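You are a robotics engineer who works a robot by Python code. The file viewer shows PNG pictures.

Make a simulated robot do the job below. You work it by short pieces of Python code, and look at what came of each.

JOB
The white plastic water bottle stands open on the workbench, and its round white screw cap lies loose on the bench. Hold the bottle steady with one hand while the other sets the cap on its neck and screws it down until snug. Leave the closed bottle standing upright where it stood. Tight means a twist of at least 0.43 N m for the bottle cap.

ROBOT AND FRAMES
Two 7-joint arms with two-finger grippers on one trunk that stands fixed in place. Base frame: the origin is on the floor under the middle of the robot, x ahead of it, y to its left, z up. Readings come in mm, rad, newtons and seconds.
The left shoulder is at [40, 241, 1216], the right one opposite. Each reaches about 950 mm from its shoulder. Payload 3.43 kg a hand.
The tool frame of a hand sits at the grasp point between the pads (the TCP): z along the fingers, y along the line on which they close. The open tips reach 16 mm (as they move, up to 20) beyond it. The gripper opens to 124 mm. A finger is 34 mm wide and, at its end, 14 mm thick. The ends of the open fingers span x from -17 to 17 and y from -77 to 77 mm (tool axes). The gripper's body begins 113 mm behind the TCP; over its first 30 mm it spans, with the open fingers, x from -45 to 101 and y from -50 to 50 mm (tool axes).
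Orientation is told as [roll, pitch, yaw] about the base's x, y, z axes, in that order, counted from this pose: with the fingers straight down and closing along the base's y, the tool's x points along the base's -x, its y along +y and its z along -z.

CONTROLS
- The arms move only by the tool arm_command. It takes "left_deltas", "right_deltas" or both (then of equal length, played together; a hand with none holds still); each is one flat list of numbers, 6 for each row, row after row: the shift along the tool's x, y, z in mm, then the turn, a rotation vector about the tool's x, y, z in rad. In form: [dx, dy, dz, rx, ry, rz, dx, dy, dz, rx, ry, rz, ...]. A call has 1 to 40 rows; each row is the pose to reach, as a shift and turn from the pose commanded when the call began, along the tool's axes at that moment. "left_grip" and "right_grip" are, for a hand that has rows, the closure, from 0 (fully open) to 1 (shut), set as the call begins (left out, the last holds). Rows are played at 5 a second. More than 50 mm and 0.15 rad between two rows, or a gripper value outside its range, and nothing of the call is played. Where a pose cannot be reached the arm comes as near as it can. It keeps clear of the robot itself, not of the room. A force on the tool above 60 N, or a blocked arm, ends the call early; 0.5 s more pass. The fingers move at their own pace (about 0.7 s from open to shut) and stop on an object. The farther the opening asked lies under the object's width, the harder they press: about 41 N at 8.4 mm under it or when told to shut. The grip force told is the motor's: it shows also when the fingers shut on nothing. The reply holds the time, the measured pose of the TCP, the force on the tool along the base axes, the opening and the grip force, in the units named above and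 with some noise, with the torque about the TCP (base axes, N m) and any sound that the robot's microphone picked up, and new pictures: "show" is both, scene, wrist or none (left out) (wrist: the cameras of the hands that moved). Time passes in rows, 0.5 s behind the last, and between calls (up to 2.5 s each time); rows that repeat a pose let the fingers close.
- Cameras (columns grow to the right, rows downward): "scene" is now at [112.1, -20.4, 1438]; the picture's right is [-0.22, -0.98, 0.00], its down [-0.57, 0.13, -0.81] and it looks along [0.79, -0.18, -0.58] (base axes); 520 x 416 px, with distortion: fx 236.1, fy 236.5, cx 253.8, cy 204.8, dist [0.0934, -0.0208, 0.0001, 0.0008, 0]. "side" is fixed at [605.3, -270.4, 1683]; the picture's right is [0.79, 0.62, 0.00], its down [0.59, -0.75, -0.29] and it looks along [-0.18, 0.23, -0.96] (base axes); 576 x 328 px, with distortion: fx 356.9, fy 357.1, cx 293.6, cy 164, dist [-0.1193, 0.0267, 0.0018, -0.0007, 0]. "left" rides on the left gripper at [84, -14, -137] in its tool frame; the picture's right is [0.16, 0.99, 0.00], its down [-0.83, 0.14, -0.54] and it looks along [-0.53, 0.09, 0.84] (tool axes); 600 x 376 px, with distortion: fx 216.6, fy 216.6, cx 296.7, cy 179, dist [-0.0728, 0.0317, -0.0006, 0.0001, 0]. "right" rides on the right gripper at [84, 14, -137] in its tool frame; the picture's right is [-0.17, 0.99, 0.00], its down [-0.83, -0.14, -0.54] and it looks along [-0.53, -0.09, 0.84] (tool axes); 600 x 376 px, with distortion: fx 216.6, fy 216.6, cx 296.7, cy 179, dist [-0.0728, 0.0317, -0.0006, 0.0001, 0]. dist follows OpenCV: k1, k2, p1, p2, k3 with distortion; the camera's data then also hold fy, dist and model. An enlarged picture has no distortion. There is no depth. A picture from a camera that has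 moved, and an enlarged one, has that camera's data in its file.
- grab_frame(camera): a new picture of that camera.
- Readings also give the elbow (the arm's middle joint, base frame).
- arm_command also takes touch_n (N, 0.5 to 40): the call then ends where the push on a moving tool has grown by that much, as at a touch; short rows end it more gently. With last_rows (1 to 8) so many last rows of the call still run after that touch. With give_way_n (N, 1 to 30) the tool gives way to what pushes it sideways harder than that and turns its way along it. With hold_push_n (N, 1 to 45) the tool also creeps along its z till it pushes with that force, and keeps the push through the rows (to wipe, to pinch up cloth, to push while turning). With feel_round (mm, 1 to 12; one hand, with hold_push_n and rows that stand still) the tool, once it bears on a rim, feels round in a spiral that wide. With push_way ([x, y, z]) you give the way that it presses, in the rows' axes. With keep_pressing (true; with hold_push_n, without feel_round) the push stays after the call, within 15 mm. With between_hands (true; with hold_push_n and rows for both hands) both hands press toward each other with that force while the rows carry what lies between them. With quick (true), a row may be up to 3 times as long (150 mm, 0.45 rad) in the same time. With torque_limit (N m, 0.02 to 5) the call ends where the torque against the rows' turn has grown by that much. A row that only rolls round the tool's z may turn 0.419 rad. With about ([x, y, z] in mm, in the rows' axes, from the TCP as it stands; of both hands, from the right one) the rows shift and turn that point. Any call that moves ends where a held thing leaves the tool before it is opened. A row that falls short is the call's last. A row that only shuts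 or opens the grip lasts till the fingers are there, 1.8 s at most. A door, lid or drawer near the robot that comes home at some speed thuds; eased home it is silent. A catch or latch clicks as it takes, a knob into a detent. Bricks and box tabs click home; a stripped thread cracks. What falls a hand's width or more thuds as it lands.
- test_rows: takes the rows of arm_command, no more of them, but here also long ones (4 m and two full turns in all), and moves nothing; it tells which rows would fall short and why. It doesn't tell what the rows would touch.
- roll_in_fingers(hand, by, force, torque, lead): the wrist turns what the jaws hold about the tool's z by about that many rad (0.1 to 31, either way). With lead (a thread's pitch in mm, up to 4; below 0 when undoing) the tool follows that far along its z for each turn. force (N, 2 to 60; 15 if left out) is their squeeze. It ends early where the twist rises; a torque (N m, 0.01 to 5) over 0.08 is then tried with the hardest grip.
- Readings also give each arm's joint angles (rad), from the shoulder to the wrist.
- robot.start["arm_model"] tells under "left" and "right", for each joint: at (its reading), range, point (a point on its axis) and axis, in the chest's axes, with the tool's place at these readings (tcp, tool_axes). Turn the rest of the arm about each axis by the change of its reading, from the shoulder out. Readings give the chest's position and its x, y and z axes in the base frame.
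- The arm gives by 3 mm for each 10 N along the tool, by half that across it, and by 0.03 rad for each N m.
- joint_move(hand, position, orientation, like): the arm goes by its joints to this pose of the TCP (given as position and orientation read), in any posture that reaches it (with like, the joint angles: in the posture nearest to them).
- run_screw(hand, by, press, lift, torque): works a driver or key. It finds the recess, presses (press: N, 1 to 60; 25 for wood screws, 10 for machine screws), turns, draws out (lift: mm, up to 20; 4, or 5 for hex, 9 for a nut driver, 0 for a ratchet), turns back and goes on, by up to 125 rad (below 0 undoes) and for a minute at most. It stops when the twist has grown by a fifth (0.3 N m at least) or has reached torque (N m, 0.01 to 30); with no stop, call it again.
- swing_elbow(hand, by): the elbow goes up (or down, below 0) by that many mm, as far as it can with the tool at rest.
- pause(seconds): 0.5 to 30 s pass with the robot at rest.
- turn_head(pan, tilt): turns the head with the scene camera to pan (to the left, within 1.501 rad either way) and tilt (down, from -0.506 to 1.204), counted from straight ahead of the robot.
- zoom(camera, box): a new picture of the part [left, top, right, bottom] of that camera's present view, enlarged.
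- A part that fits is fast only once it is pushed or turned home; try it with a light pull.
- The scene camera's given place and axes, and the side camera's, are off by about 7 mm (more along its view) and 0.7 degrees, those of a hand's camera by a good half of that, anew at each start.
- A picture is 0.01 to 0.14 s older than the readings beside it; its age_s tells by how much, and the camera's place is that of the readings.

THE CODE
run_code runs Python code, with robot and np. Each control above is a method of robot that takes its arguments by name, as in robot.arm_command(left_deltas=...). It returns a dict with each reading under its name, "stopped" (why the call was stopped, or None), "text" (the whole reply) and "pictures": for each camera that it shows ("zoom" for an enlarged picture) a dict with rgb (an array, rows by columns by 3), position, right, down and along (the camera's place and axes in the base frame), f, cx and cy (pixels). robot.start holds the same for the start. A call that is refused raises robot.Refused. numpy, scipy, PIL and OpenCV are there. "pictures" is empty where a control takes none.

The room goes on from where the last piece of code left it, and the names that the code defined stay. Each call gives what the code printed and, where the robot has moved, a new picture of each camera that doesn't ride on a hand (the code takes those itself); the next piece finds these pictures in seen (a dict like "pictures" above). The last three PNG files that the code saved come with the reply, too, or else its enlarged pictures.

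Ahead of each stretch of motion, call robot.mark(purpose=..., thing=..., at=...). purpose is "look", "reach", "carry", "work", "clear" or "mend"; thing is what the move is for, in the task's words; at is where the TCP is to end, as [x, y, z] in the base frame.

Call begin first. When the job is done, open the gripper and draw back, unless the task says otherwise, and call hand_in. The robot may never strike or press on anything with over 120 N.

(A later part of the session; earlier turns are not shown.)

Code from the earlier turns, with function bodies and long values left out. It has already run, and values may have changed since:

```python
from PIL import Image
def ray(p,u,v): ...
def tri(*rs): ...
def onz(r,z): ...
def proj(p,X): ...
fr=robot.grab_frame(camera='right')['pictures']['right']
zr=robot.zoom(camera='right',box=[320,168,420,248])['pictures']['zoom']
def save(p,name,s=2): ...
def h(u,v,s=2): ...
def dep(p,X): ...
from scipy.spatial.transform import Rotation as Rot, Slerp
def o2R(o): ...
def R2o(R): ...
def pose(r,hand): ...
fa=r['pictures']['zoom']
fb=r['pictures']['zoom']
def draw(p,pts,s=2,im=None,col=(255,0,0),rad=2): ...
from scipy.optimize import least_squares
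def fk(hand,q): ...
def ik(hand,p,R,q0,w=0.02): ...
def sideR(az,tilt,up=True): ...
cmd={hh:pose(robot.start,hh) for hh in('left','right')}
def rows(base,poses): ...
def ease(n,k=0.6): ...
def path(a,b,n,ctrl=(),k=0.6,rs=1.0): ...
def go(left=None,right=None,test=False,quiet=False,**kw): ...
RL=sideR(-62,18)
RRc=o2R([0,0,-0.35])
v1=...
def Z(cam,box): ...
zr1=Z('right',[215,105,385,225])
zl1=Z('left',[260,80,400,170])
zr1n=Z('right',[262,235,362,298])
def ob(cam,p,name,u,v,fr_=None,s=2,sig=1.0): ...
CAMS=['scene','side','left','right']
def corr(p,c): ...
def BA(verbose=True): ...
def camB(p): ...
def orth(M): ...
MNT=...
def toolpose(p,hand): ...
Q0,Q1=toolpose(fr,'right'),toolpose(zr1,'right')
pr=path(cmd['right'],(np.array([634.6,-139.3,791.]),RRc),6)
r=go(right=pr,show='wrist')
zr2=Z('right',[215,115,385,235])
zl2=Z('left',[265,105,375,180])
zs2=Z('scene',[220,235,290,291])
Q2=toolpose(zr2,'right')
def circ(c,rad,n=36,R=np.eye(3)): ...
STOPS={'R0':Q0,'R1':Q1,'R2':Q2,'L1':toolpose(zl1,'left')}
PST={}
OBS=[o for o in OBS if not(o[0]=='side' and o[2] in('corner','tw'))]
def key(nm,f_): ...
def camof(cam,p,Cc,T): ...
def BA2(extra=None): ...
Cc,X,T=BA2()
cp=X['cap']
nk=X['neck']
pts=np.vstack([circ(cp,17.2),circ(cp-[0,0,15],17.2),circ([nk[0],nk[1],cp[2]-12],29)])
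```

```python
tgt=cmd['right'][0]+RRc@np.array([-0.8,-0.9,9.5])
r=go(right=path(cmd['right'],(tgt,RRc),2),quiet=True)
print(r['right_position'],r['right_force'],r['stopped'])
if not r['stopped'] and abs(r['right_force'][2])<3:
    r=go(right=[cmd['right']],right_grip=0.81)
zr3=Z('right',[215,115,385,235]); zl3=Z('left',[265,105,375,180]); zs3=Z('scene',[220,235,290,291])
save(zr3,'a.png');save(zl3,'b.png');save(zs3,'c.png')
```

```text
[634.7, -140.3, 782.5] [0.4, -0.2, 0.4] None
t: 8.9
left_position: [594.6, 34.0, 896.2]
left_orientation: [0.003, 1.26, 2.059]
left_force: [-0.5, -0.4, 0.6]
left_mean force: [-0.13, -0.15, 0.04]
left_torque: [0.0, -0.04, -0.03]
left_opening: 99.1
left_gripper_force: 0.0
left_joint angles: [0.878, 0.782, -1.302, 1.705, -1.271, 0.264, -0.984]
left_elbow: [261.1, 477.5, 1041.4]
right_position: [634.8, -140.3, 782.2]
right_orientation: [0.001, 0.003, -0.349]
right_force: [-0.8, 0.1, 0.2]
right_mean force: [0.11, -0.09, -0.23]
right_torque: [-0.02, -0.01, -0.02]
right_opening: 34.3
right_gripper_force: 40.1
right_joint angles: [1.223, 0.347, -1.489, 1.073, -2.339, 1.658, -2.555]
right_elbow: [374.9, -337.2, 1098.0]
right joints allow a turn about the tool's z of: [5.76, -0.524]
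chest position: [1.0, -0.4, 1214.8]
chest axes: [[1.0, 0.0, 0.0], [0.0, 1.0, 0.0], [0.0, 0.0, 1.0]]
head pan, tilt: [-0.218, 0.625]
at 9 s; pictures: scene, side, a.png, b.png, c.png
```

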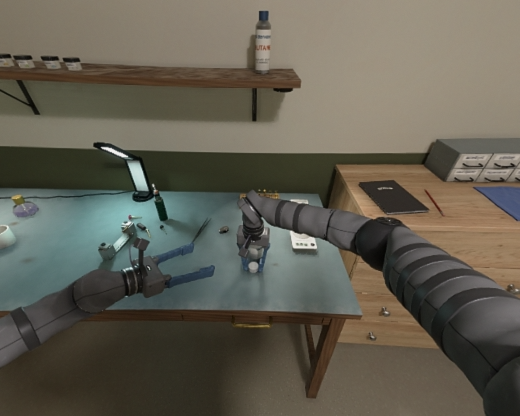

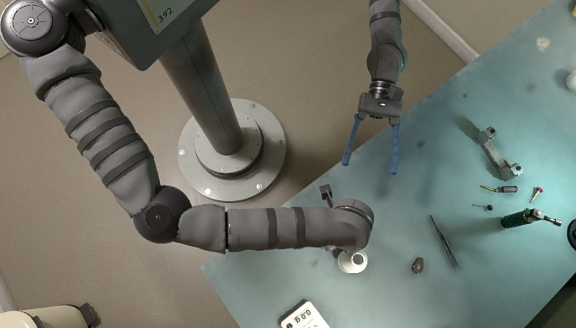

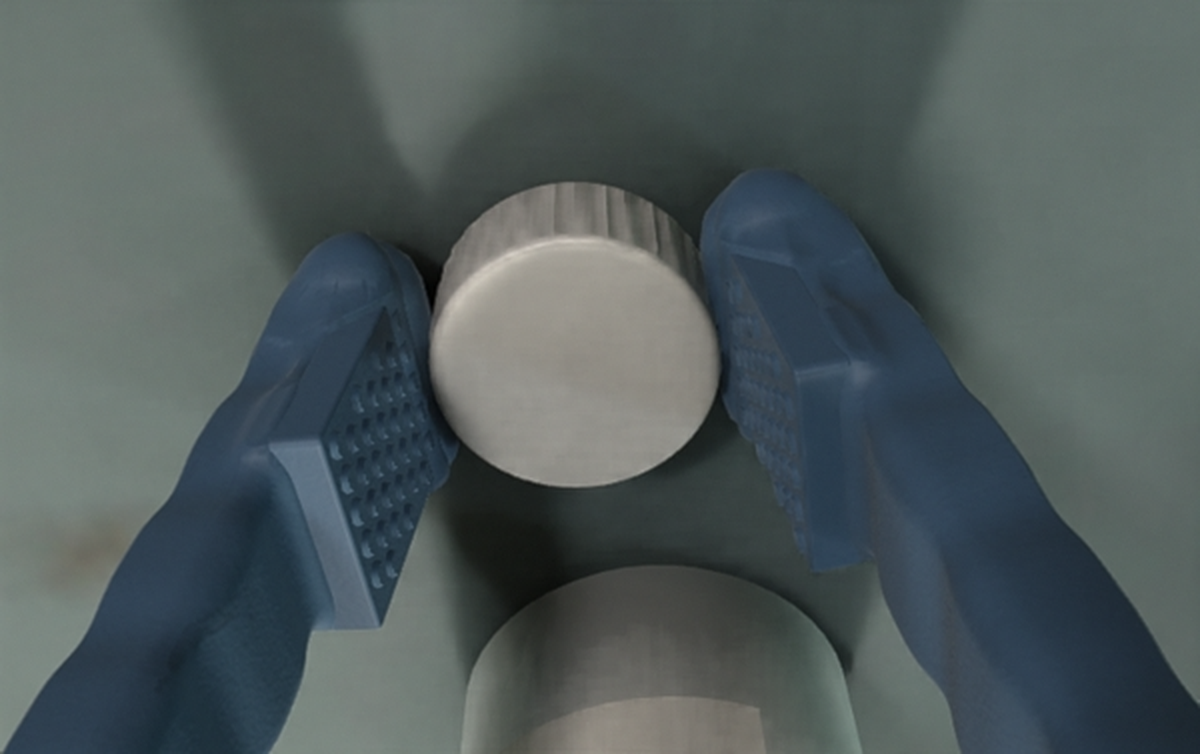

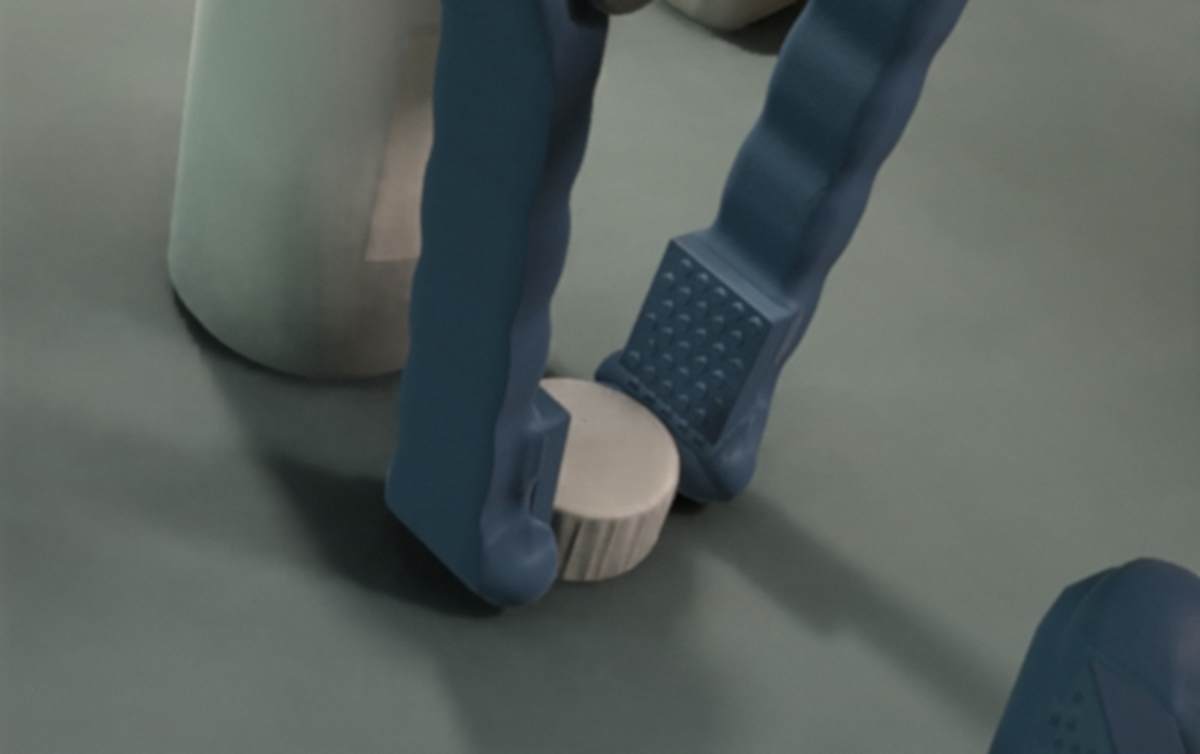

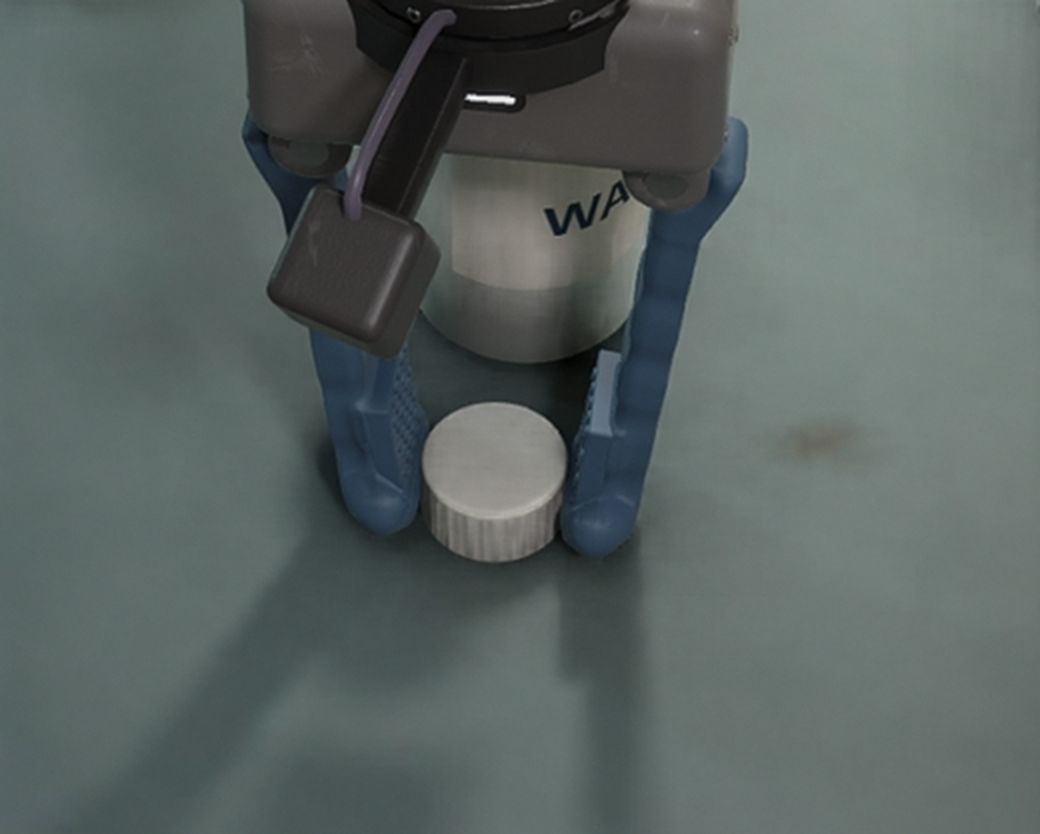

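```python
nk=X['neck'];G=np.array([nk[0],nk[1],819.])
RRn=o2R([0,0,-0.12])
top=np.array([nk[0]-.3,nk[1],935.])
pr=path(cmd['right'],(top,RRn),12,ctrl=[[634,-140,890],[628,-138,965],[690,-159,955]])
pr=pr+[pr[-1]]*3
pl=[cmd['left']]*2+path(cmd['left'],(G,RL),13)
def boxpts(x0,x1,y0,y1,z0,z1,st=8):
    g=np.meshgrid(*[np.linspace(a,b,max(2,int(abs(b-a)/st)+1)) for a,b in((x0,x1),(y0,y1),(z0,z1))]);return np.stack([k.ravel() for k in g],1)
def handpts(op,cy):
    P=[boxpts(-45,45,-52,52,-260,-100),boxpts(45,112,cy-24,cy+24,-175,-112)]
    for sg in(1,-1):
        for z in np.arange(-100,21,6):
            y=np.interp(z,[-100,15],[36,op/2]);P.append(boxpts(-18,18,sg*y,sg*(y+16),z,z+.1))
    return np.vstack(P)
from scipy.spatial import cKDTree
HL=handpts(99,-14);HR=np.vstack([handpts(34,14),circ([0,0,22],17.2)])
def bottle_d(P):
    rr=np.hypot(P[:,0]-nk[0],P[:,1]-nk[1])
    prof=np.array([[np.interp(z,[760,858,877,895],[29,29,14.5,14.5]),z] for z in np.arange(760,895.1,1)]+[[x,895] for x in range(15)])
    return cKDTree(prof).query(np.stack([rr,P[:,2]],1))[0].min()
for (a,Ra),(b,Rb) in zip(pl,pr):
    A=a+HL@Ra.T;B=b+HR@Rb.T
    print(a,b,'hands %.0f  R-bottle %.0f  L-bottle %.0f  Lmin z %.0f'%(cKDTree(A).query(B)[0].min(),bottle_d(B),bottle_d(A),A[:,2].min()))
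print(go(pl,pr,test=True))
A=G+HL@RL.T
print([round(cKDTree(A).query(np.array([nk[0],nk[1],903])+handpts(60,14)@o2R([0,0,y]).T)[0].min()) for y in np.arange(0,-6.3,-.4)])
```

```text
[595.074  33.337 897.619] [ 634.82  -140.333  800.662] hands 49  R-bottle 12  L-bottle 183  Lmin z 874
[595.074  33.337 897.619] [ 634.583 -140.241  826.977] hands 59  R-bottle 24  L-bottle 183  Lmin z 874
[599.41   25.303 894.406] [ 634.97  -140.363  856.722] hands 78  R-bottle 24  L-bottle 173  Lmin z 871
[605.658  13.725 889.775] [ 637.053 -141.066  886.017] hands 89  R-bottle 22  L-bottle 160  Lmin z 866
[613.471  -0.751 883.985] [ 641.902 -142.715  911.396] hands 79  R-bottle 31  L-bottle 143  Lmin z 861
[622.501 -17.482 877.293] [ 649.994 -145.478  930.406] hands 72  R-bottle 26  L-bottle 124  Lmin z 854
[632.4   -35.823 869.957] [ 660.812 -149.185  942.029] hands 72  R-bottle 27  L-bottle 103  Lmin z 847
[642.82  -55.131 862.235] [ 672.855 -153.331  946.752] hands 76  R-bottle 30  L-bottle 82  Lmin z 839
[653.414 -74.761 854.384] [ 684.121 -157.24   946.244] hands 79  R-bottle 29  L-bottle 62  Lmin z 831
[663.835 -94.068 846.662] [ 692.87  -160.315  942.756] hands 75  R-bottle 26  L-bottle 44  Lmin z 823
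[ 673.733 -112.41   839.326] [ 698.317 -162.274  938.462] hands 71  R-bottle 21  L-bottle 30  Lmin z 816
[ 682.763 -129.141  832.634] [ 700.86  -163.229  935.   ] hands 65  R-bottle 18  L-bottle 22  Lmin z 809
[ 690.576 -143.617  826.844] [ 700.86  -163.229  935.   ] hands 50  R-bottle 18  L-bottle 20  Lmin z 804
[ 696.824 -155.194  822.213] [ 700.86  -163.229  935.   ] hands 37  R-bottle 18  L-bottle 19  Lmin z 799
[ 701.16  -163.229  819.   ] [ 700.86  -163.229  935.   ] hands 29  R-bottle 18  L-bottle 18  Lmin z 796
every row is in reach
[20, 27, 34, 36, 32, 22, 19, 20, 20, 28, 34, 35, 33, 21, 20, 20]
at 9 s; pictures: scene, side
```

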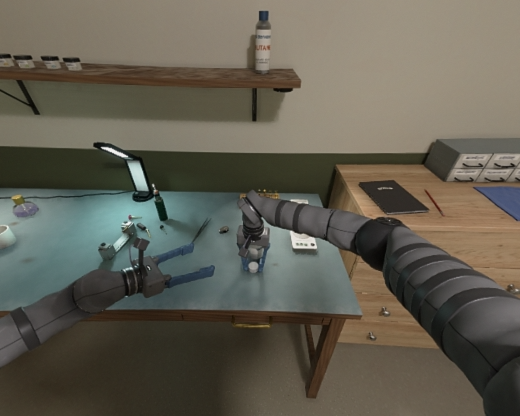

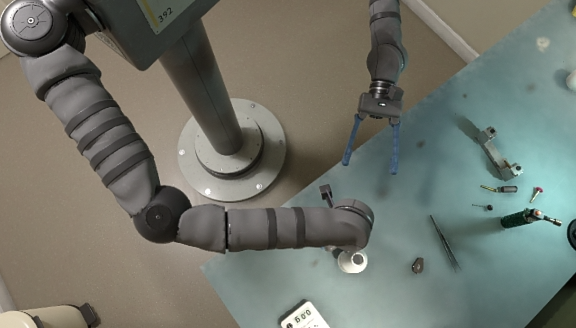

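```python
RL=sideR(-62,13)
pl=[cmd['left']]*2+path(cmd['left'],(G,RL),13)
t=go(pl,pr,test=True);print(t)
if 'every row' in t:
    robot.mark(purpose='carry',thing='white screw cap to the bottle neck; left hand to the water bottle',at=[float(x) for x in top])
    r=go(pl,pr,show='wrist');r4=r;v4=r['pictures']
    zs4=Z('scene',[215,200,300,268])
    save(v4['right'],'a.png');save(v4['left'],'b.png');save(zs4,'c.png')
```

```text
every row is in reach
t: 12.8
left_position: [701.7, -162.0, 819.8]
left_orientation: [-0.028, 1.34, 2.031]
left_force: [0.4, -0.4, 0.8]
left_torque: [0.01, -0.01, 0.01]
left_opening: 99.1
left_gripper_force: 0.0
left_joint angles: [0.803, -0.012, -0.935, 0.733, -1.138, 0.55, -1.773]
left_elbow: [316.9, 211.5, 975.4]
right_position: [699.6, -161.7, 933.7]
right_orientation: [-0.001, 0.003, -0.121]
right_force: [0.1, 0.7, 0.3]
right_torque: [0.02, 0.0, 0.03]
right_opening: 34.3
right_gripper_force: 40.5
right_joint angles: [1.599, 0.258, -1.789, 0.812, -1.936, 1.731, -3.012]
right_elbow: [400.5, -305.3, 1219.3]
left joints allow a turn about the tool's z of: [1.222, -5.76]
right joints allow a turn about the tool's z of: [6.283, 0.0]
chest position: [1.0, -0.4, 1214.8]
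chest axes: [[1.0, 0.0, 0.0], [0.0, 1.0, 0.0], [0.0, 0.0, 1.0]]
head pan, tilt: [-0.218, 0.625]
at 13 s; pictures: scene, side, a.png, b.png, c.png
```

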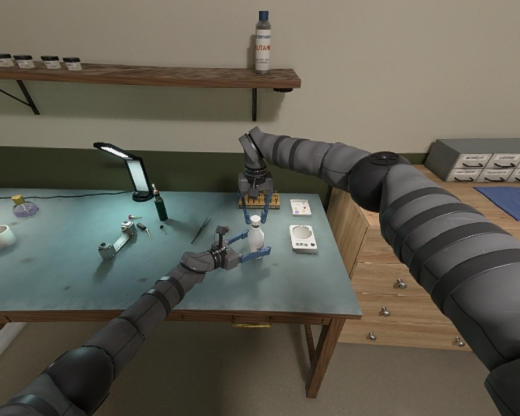

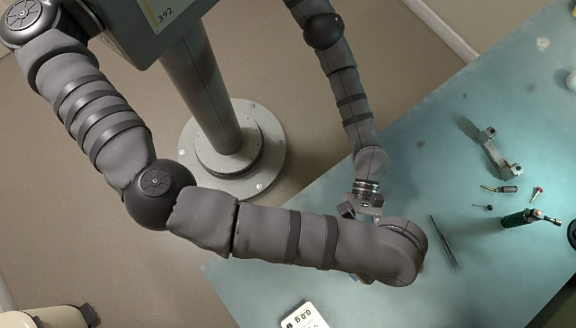

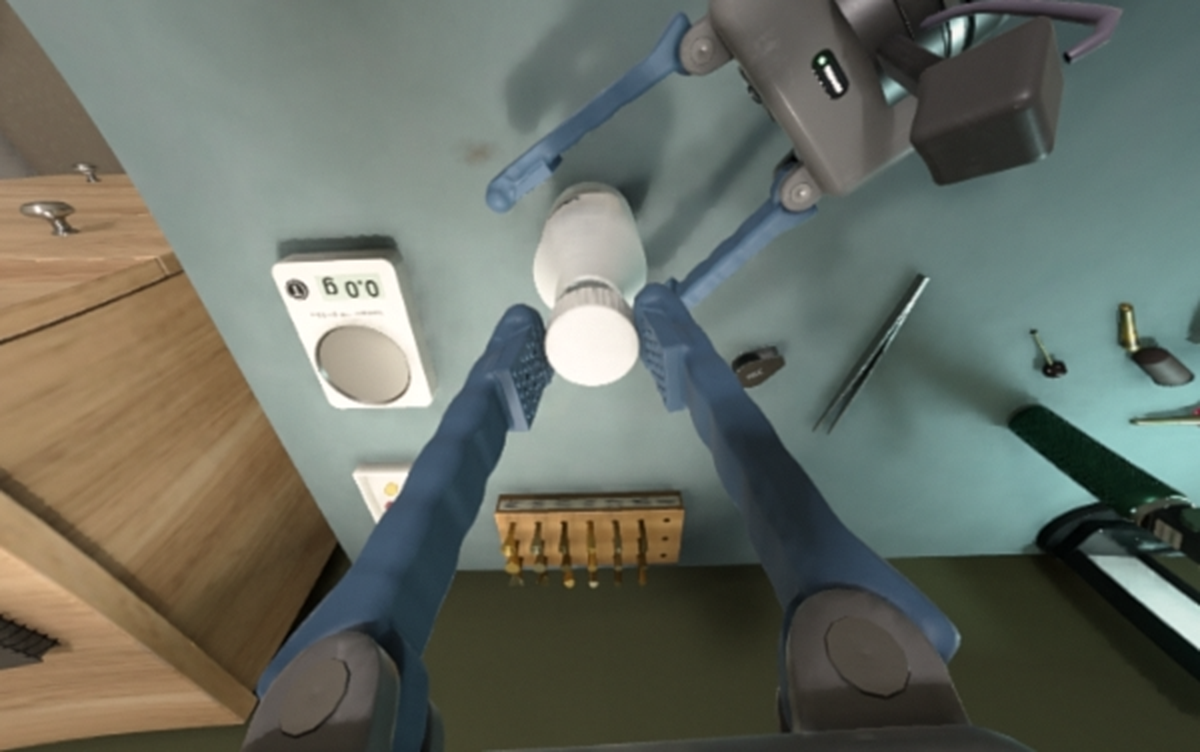

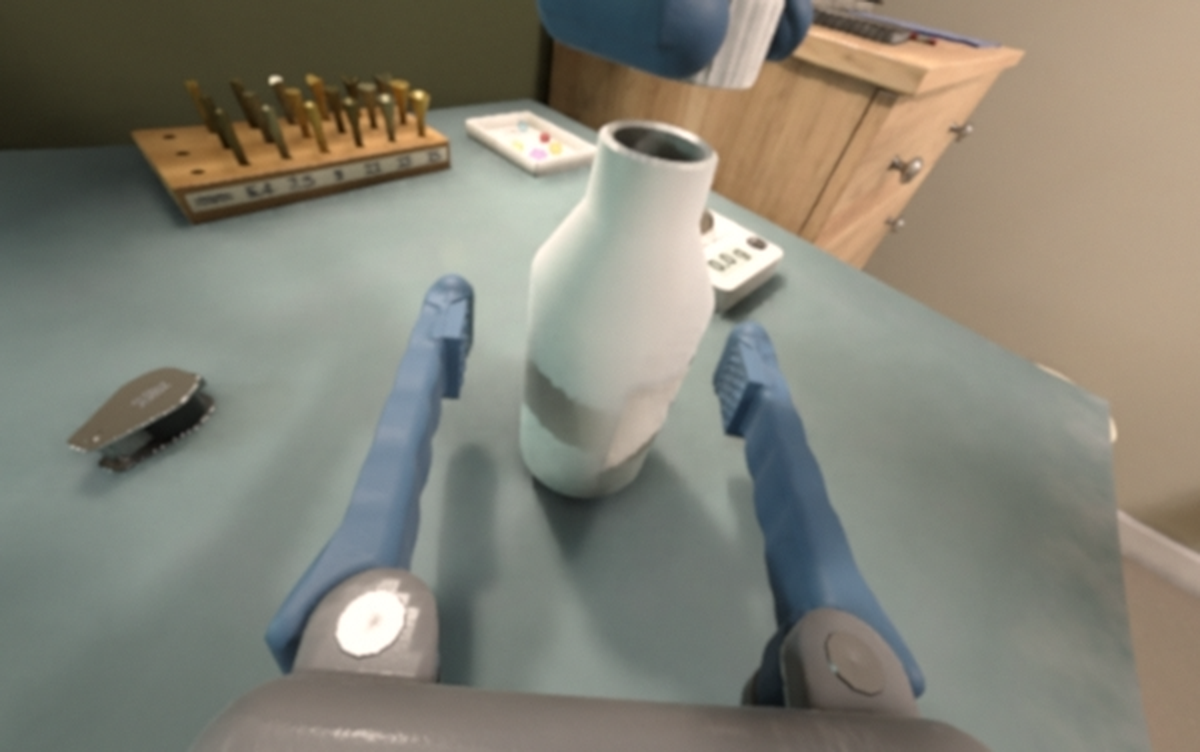

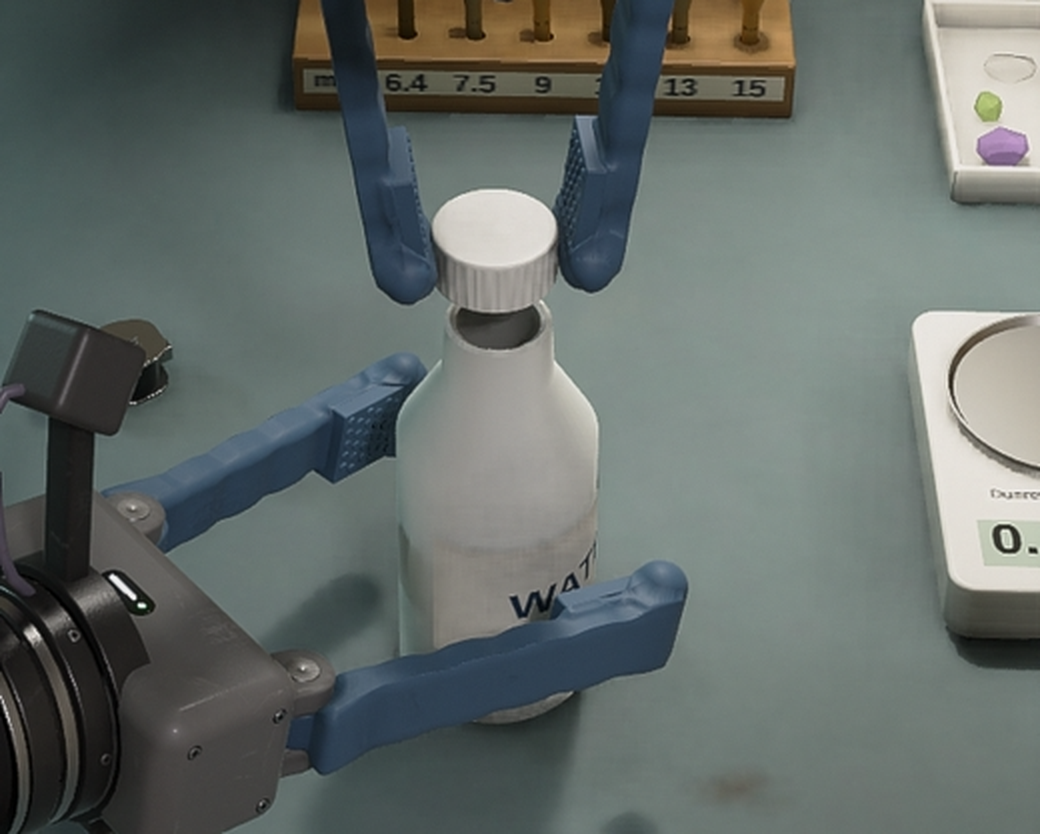

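```python
zl4=Z('left',[200,125,400,255]); zl4n=Z('left',[260,0,420,105]); zr4=Z('right',[215,80,385,200])
save(zl4,'a.png');save(zl4n,'b.png');save(zr4,'c.png')
```

```text
at 13 s; pictures: a.png, b.png, c.png
```

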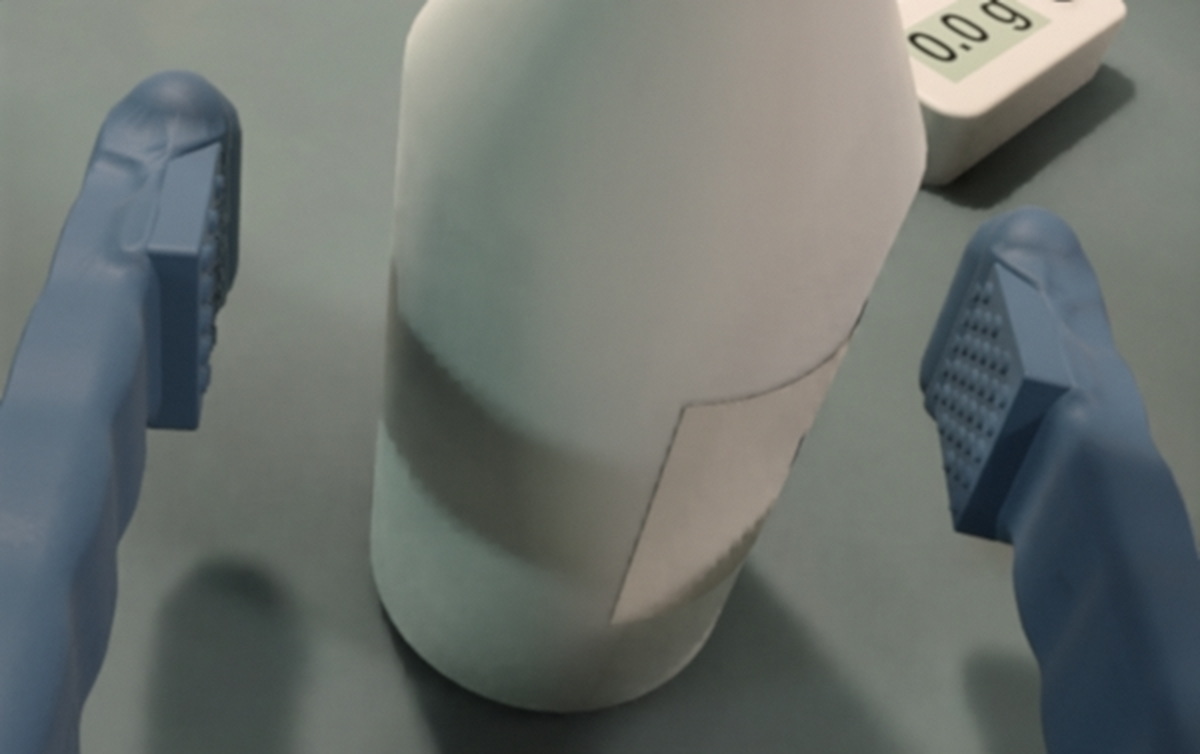

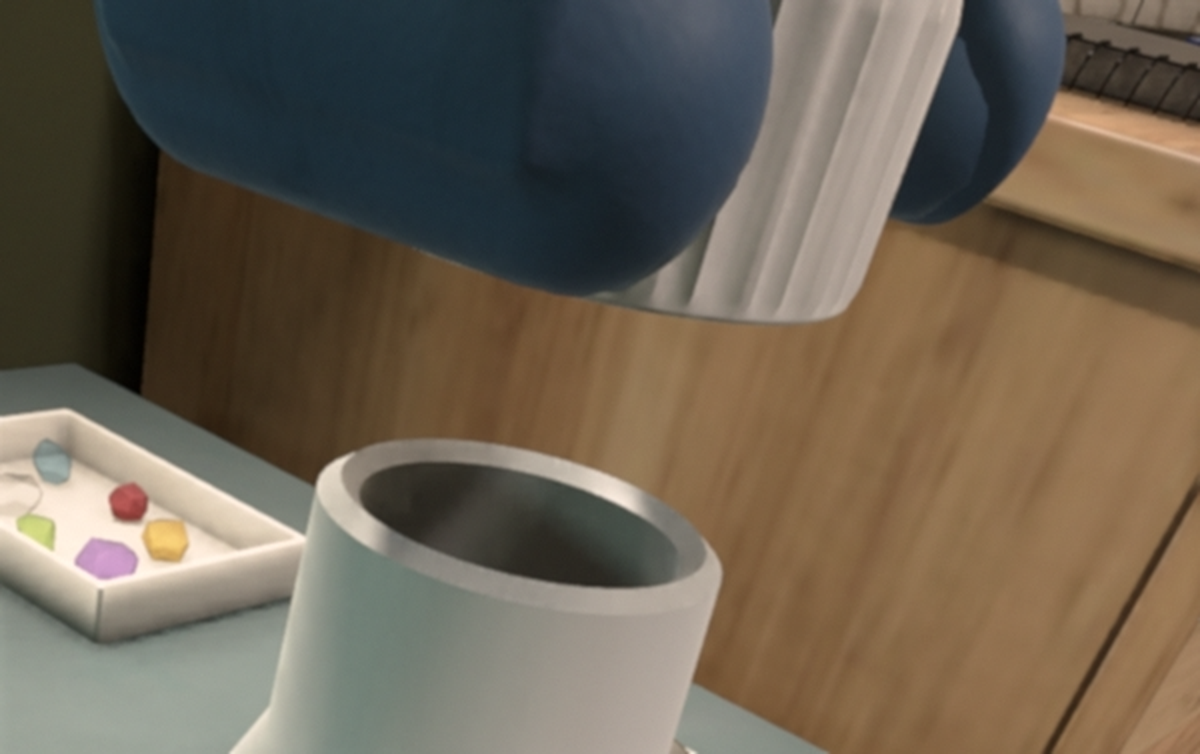

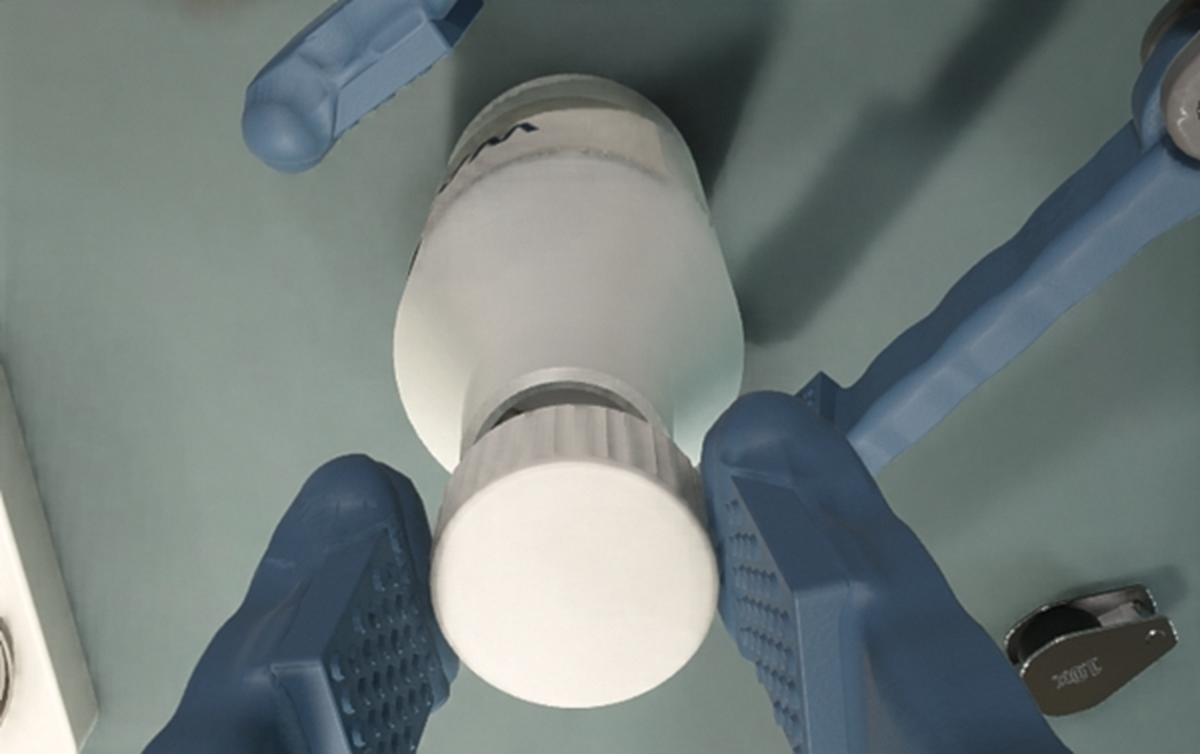

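```python
STOPS['L4']=toolpose(zl4,'left');STOPS['R4']=toolpose(zr4,'right')
for p in(zl4,zl4n,v4['left']): PST[id(p)]='L4'
for p in(zr4,v4['right']): PST[id(p)]='R4'
for k,uv in {'n-':(196,252),'f-':(196,429),'n+':(1026,378),'f+':(955,530),'s-':(180,122),'s+':(1030,256)}.items(): ob('left',zl4,'F2'+k,*uv,fr_='L4',sig=2.5 if k[0]=='s' else 1)
for k,uv in {'n-':(345,421),'f-':(333,481),'s-':(403,375),'s+':(663,585),'n+':(559,596)}.items(): ob('scene',zs4,'F2'+k,*uv,fr_='L4',sig=1.5)
for k,uv in {'n-':(822,373),'s+':(287,130),'n+':(452,48)}.items(): ob('right',zr4,'F2'+k,*uv,fr_='L4',sig=1.5)
ob('left',zl4,'labT',684,407);ob('left',zl4,'labB',611,623)
ob('left',zl4n,'neck',523,518,sig=2);ob('scene',zs4,'neck',498,321);ob('scene',zs4,'stain',731,787,sig=2)
ob('right',zr4,'Hcap',575,583,fr_='R4');ob('scene',zs4,'Hcap',494.5,229,fr_='R4')
X['Hcap']=np.array([0,0,7.])
Cc,X,T=BA2()
nk=X['neck'];tL,RLm=T['L4'];tR,RRm=T['R4']
print('bottle in left tool',RLm.T@(np.array([nk[0],nk[1],tL[2]])-tL),'y axis',RLm[:,1])
print('neck in right tool',RRm.T@(nk-tR))
hc=tR+RRm@X['Hcap']
pts=np.vstack([circ(nk,14.5),circ(nk,11.8),circ(hc,17.2,R=RRm),circ(hc+RRm[:,2]*15,17.2,R=RRm),circ([nk[0],nk[1],819],29)])
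for nm,cam,p in(('a','left',zl4),('b','left',zl4n),('c','right',zr4)):
    Image.fromarray(draw(camof(cam,p,Cc,T),pts)).save(nm+'.png')
```

```text
scene [-1.023 10.712  2.534 -0.005  0.007 -0.003]
side [ -8.419 -22.771 -35.706  -0.011   0.007   0.007]
left [-3.201 -0.338  1.517  0.001  0.003 -0.006]
right [ 0.226  0.422  7.709  0.006  0.002 -0.002]
neck [ 699.965 -162.719  895.886] [0.609 0.612 0.861]
cap [ 634.324 -139.268  775.283] [0.536 0.621 0.871]
stain [ 635.098 -220.106  760.649] [0.995 0.98  1.438]
labB [ 681.19  -140.162  790.326] [0.547 0.641 0.84 ]
labT [ 681.72  -140.258  834.817] [0.564 0.647 0.867]
F1s [11.791 40.77  11.151] [0.309 0.233 0.787]
F1p [ 12.125  34.34  -20.861] [0.123 0.167 0.758]
F0s [10.611 71.218  8.364] [0.659 0.645 0.857]
F0p [ 12.331  55.743 -22.823] [0.116 0.306 0.778]
corner [ 413.609 -411.765  760.381] [1.705 2.442 2.888]
tw [801.092  66.675 764.83 ] [2.197 1.36  2.297]
F2p [ 11.859  46.359 -21.857] [0.179 0.347 0.966]
F2s [10.821 57.214 10.748] [0.725 0.438 1.11 ]
Hcap [-0.767 -0.053  7.63 ] [1.403 0.337 2.287]
R0 [ 354.96  -216.368 1119.895] [ 0.     0.001 -0.228]
R1 [ 635.475 -140.532  863.806] [-0.002  0.005 -0.348]
R2 [ 634.068 -138.222  791.11 ] [-0.     0.004 -0.35 ]
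L1 [594.076  33.466 896.896] [0.005 1.259 2.062]
L4 [ 701.289 -162.783  819.451] [-0.018  1.342  2.04 ]
R4 [ 700.049 -161.573  936.003] [-0.001  0.002 -0.122]
rms 1.6171532123081862 [('side', 'stain', array([ 2.5, -0.1])), ('right', 'labT', array([-0.4, -2.1])), ('right', 'F0s-', array([1.6, 2.2])), ('side', 'F0s+', array([-3.2, -0.5])), ('right', 'F2n-', array([-2., 19.]))]
bottle in left tool [-0.149  1.141 -0.658] y axis [-0.884 -0.467 -0.004]
neck in right tool [-0.13  -1.09  40.119]
at 13 s; pictures: a.png, b.png, c.png
```

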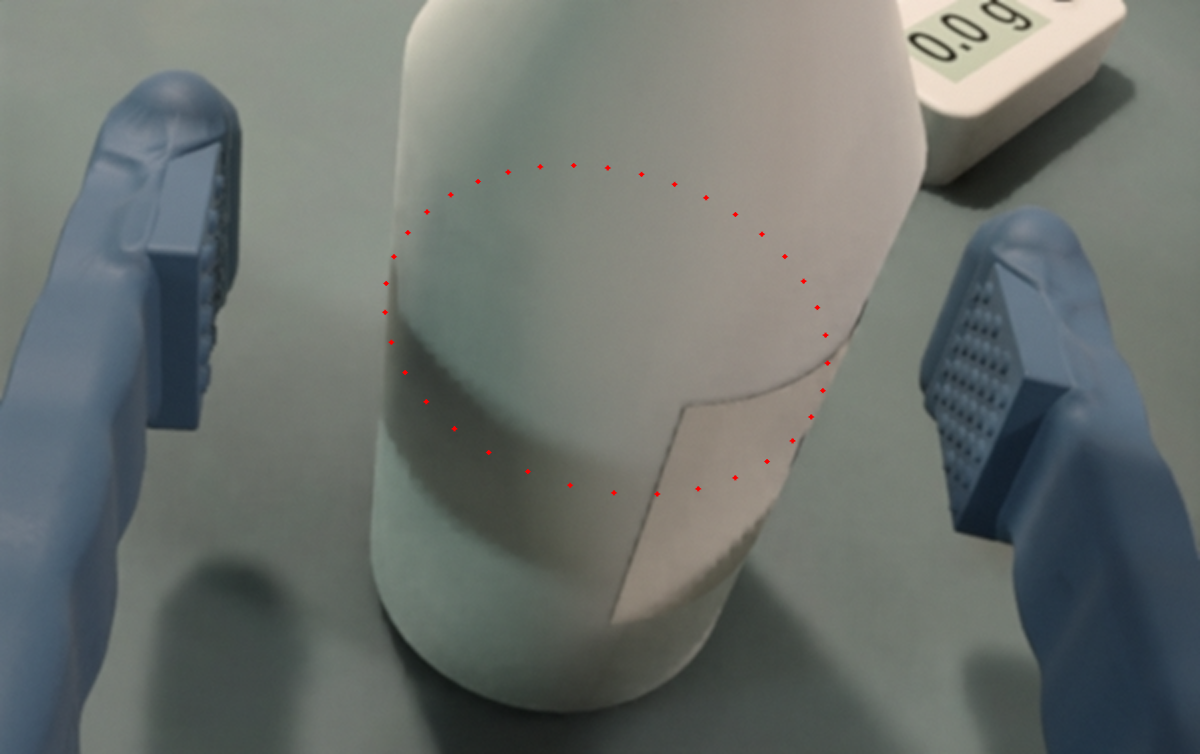

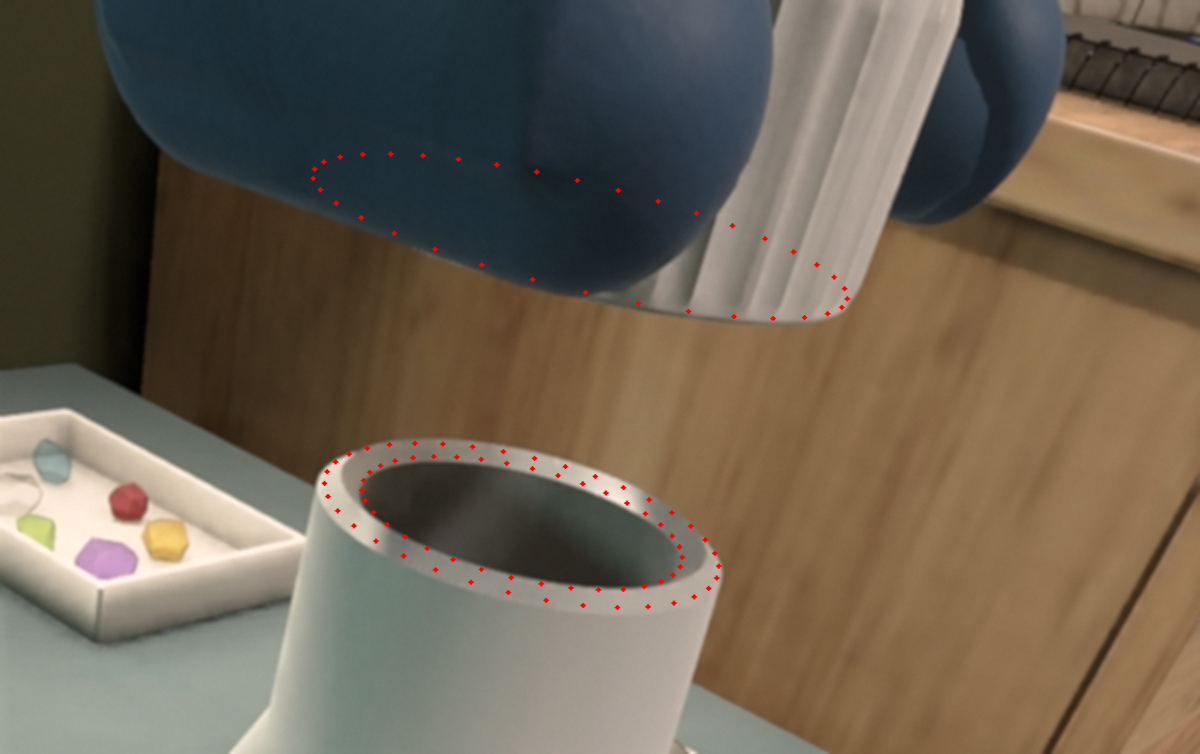

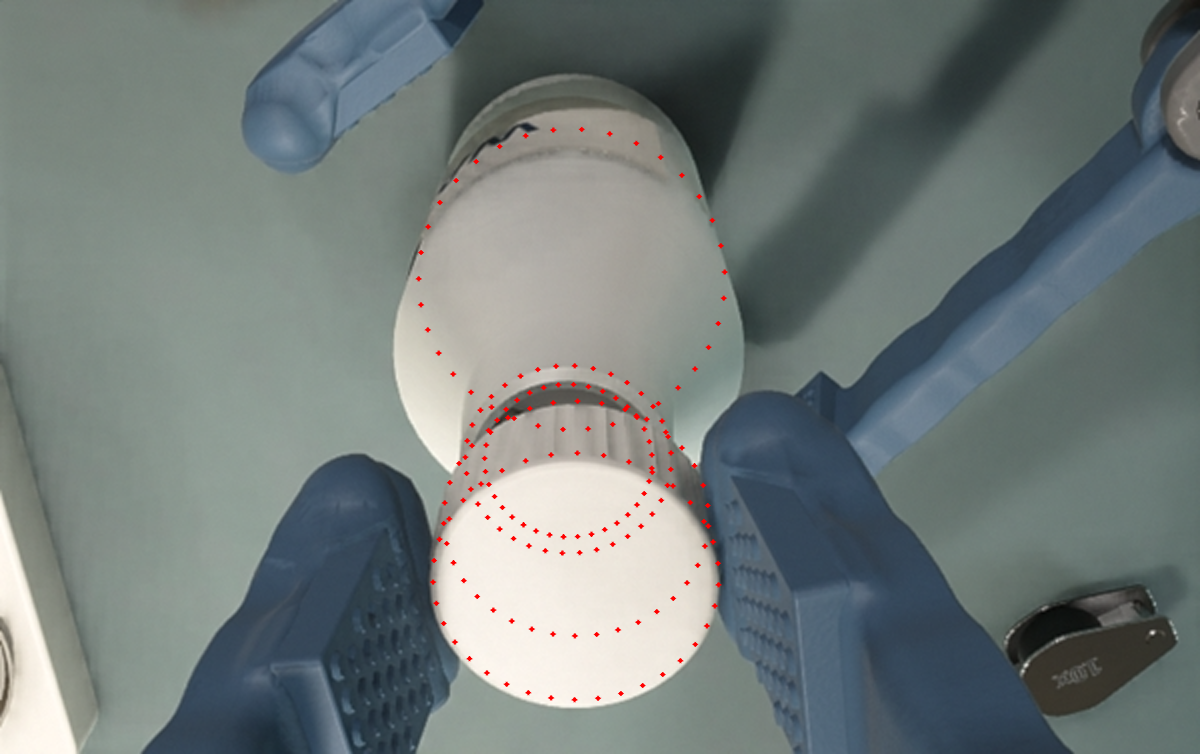

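```python
OBS=[o for o in OBS if not(o[0]=='right' and o[2]=='F2n-')]
G2=cmd['left'][0]+RL@np.array([0,1.1,0])
robot.mark(purpose='reach',thing='water bottle (hold it steady)',at=[float(x) for x in G2])
r=go(left=[(G2,RL)]*3,left_grip=0.62)
zl5=Z('left',[200,125,400,255]); zl5n=Z('left',[260,0,420,105]); zr5=Z('right',[215,80,385,200])
for p in(zl5,zl5n): PST[id(p)]='L4'
PST[id(zr5)]='R4'
for nm,cam,p in(('a','left',zl5),('b','left',zl5n),('c','right',zr5)):
    Image.fromarray(draw(camof(cam,p,Cc,T),pts)).save(nm+'.png')
```

```text
t: 14.0
left_position: [700.1, -164.0, 819.6]
left_orientation: [-0.024, 1.344, 2.035]
left_force: [0.5, -0.7, -0.5]
left_mean force: [-0.09, 0.17, 0.17]
left_torque: [0.03, -0.01, -0.02]
left_opening: 54.5
left_gripper_force: 28.0
left_joint angles: [0.799, -0.012, -0.934, 0.733, -1.136, 0.55, -1.777]
left_elbow: [314.6, 211.2, 972.5]
right_position: [699.6, -161.8, 933.7]
right_orientation: [-0.001, 0.003, -0.121]
right_force: [-0.4, -0.3, 0.6]
right_mean force: [0.31, -0.12, -0.31]
right_torque: [-0.01, -0.02, -0.02]
right_opening: 34.3
right_gripper_force: 40.3
right_joint angles: [1.599, 0.258, -1.789, 0.812, -1.936, 1.731, -3.012]
right_elbow: [400.5, -305.3, 1219.3]
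left joints allow a turn about the tool's z of: [1.222, -5.76]
chest position: [1.0, -0.4, 1214.8]
chest axes: [[1.0, 0.0, 0.0], [0.0, 1.0, 0.0], [0.0, 0.0, 1.0]]
head pan, tilt: [-0.218, 0.625]
at 14 s; pictures: scene, side, a.png, b.png, c.png
```

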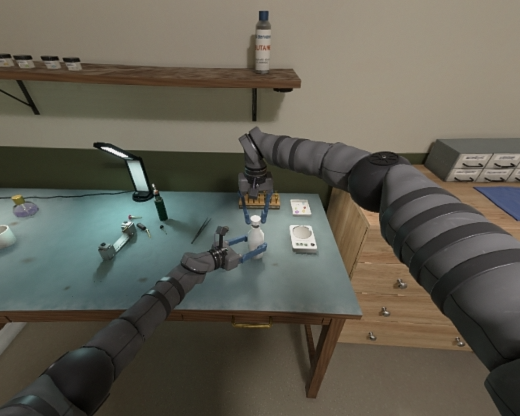

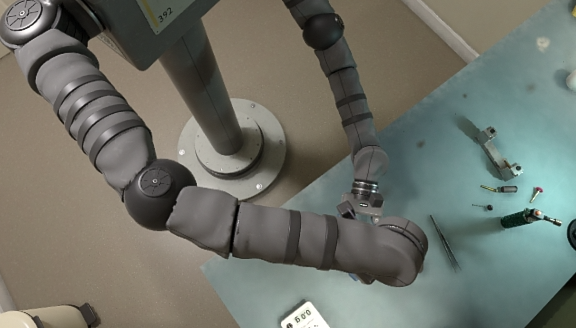

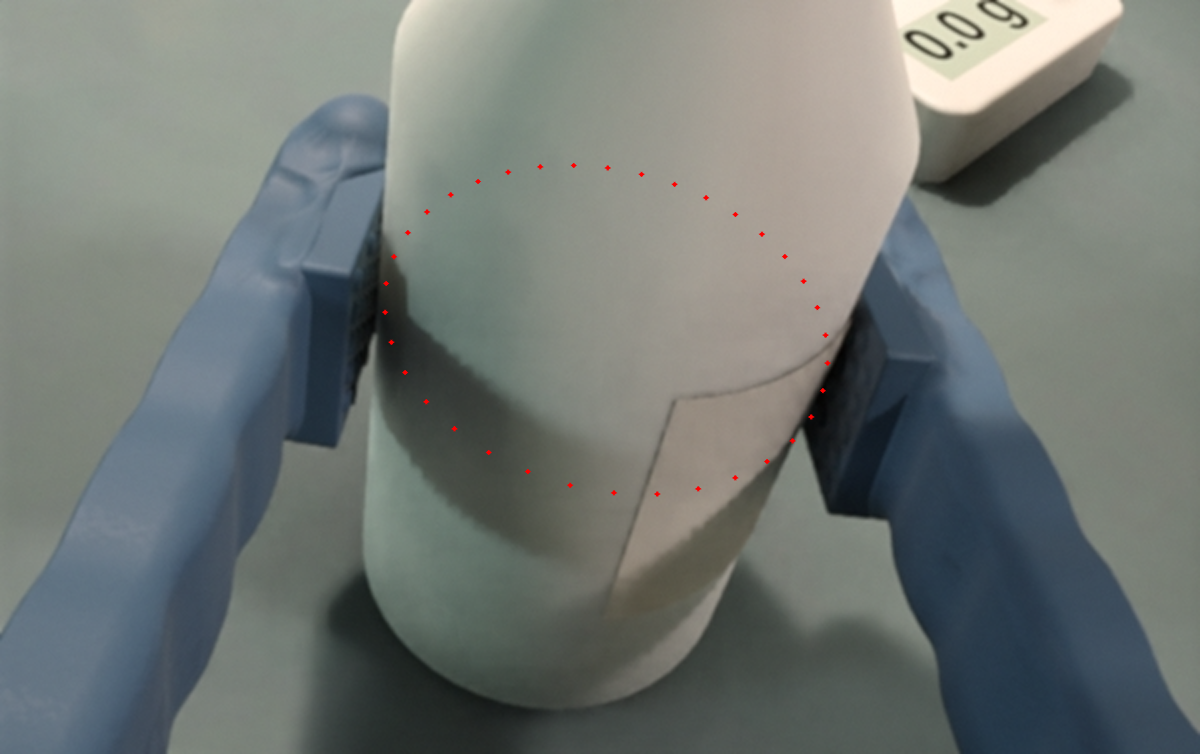

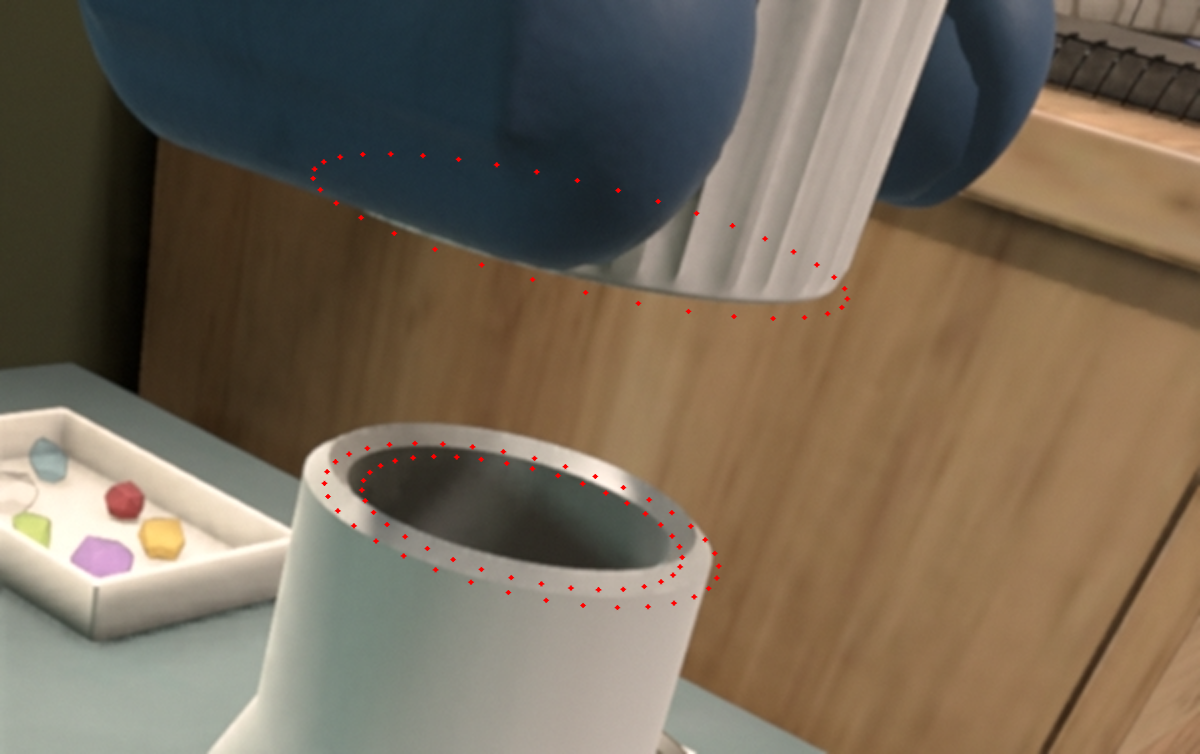

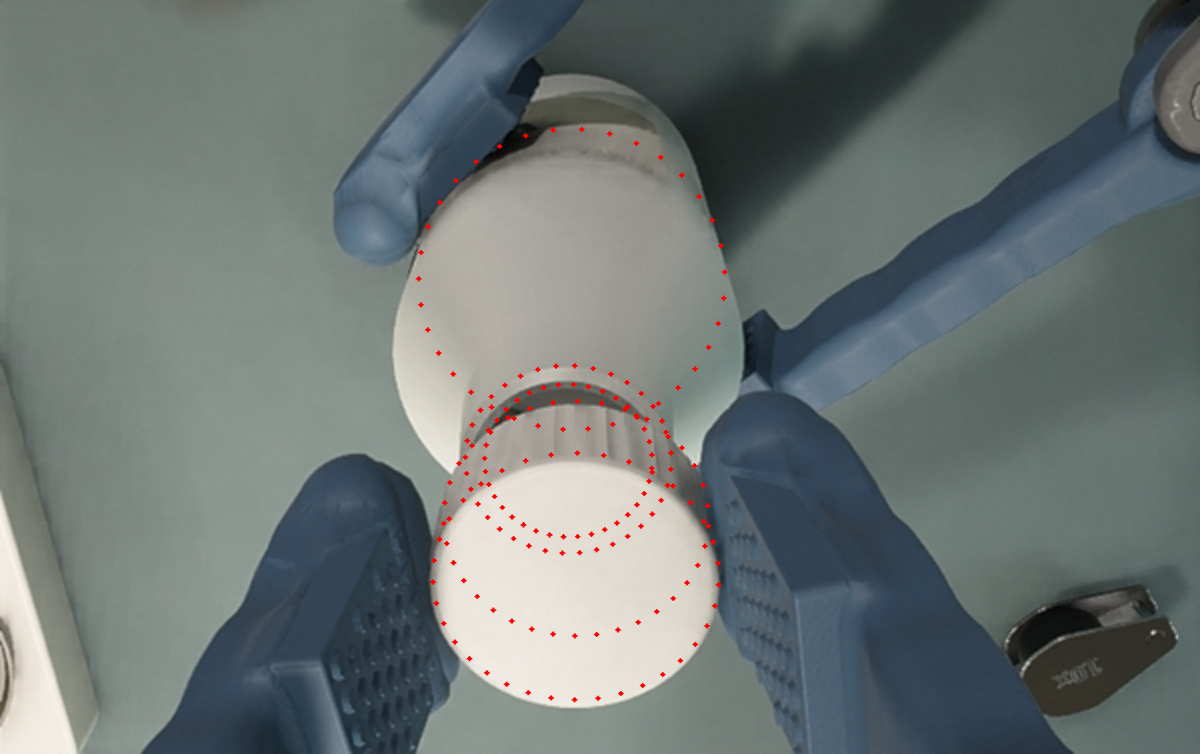

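```python
tgt=cmd['right'][0]+RRn@np.array([0.6,-1.0,14.5])
robot.mark(purpose='carry',thing='white screw cap onto the bottle neck',at=[float(tgt[0]),float(tgt[1]),910.])
r=go(right=path(cmd['right'],(tgt,RRn),3))
zl6n=Z('left',[260,0,420,105]); zr6=Z('right',[215,80,385,200]);zs6=Z('scene',[225,200,290,252])
STOPS['L5']=toolpose(zl5,'left');STOPS['R6']=toolpose(zr6,'right')
for p in(zl5,zl5n,zl6n): PST[id(p)]='L5'
PST[id(zr6)]='R6'
save(zl6n,'a.png');save(zr6,'b.png');save(zs6,'c.png')
```

```text
t: 15.1
left_position: [700.1, -164.0, 819.6]
left_orientation: [-0.024, 1.344, 2.033]
left_force: [0.2, 0.2, 0.3]
left_torque: [-0.01, -0.02, -0.01]
left_opening: 54.5
left_gripper_force: 28.0
left_joint angles: [0.799, -0.012, -0.934, 0.733, -1.136, 0.55, -1.777]
left_elbow: [314.6, 211.2, 972.5]
right_position: [700.2, -162.2, 920.5]
right_orientation: [-0.001, 0.003, -0.121]
right_force: [-1.2, 0.2, -0.6]
right_torque: [0.03, 0.02, -0.02]
right_opening: 34.3
right_gripper_force: 40.8
right_joint angles: [1.576, 0.257, -1.789, 0.808, -1.937, 1.709, -3.005]
right_elbow: [402.1, -303.1, 1211.4]
right joints allow a turn about the tool's z of: [6.283, 0.0]
chest position: [1.0, -0.4, 1214.8]
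chest axes: [[1.0, 0.0, 0.0], [0.0, 1.0, 0.0], [0.0, 0.0, 1.0]]
head pan, tilt: [-0.218, 0.625]
at 15 s; pictures: scene, side, a.png, b.png, c.png
```

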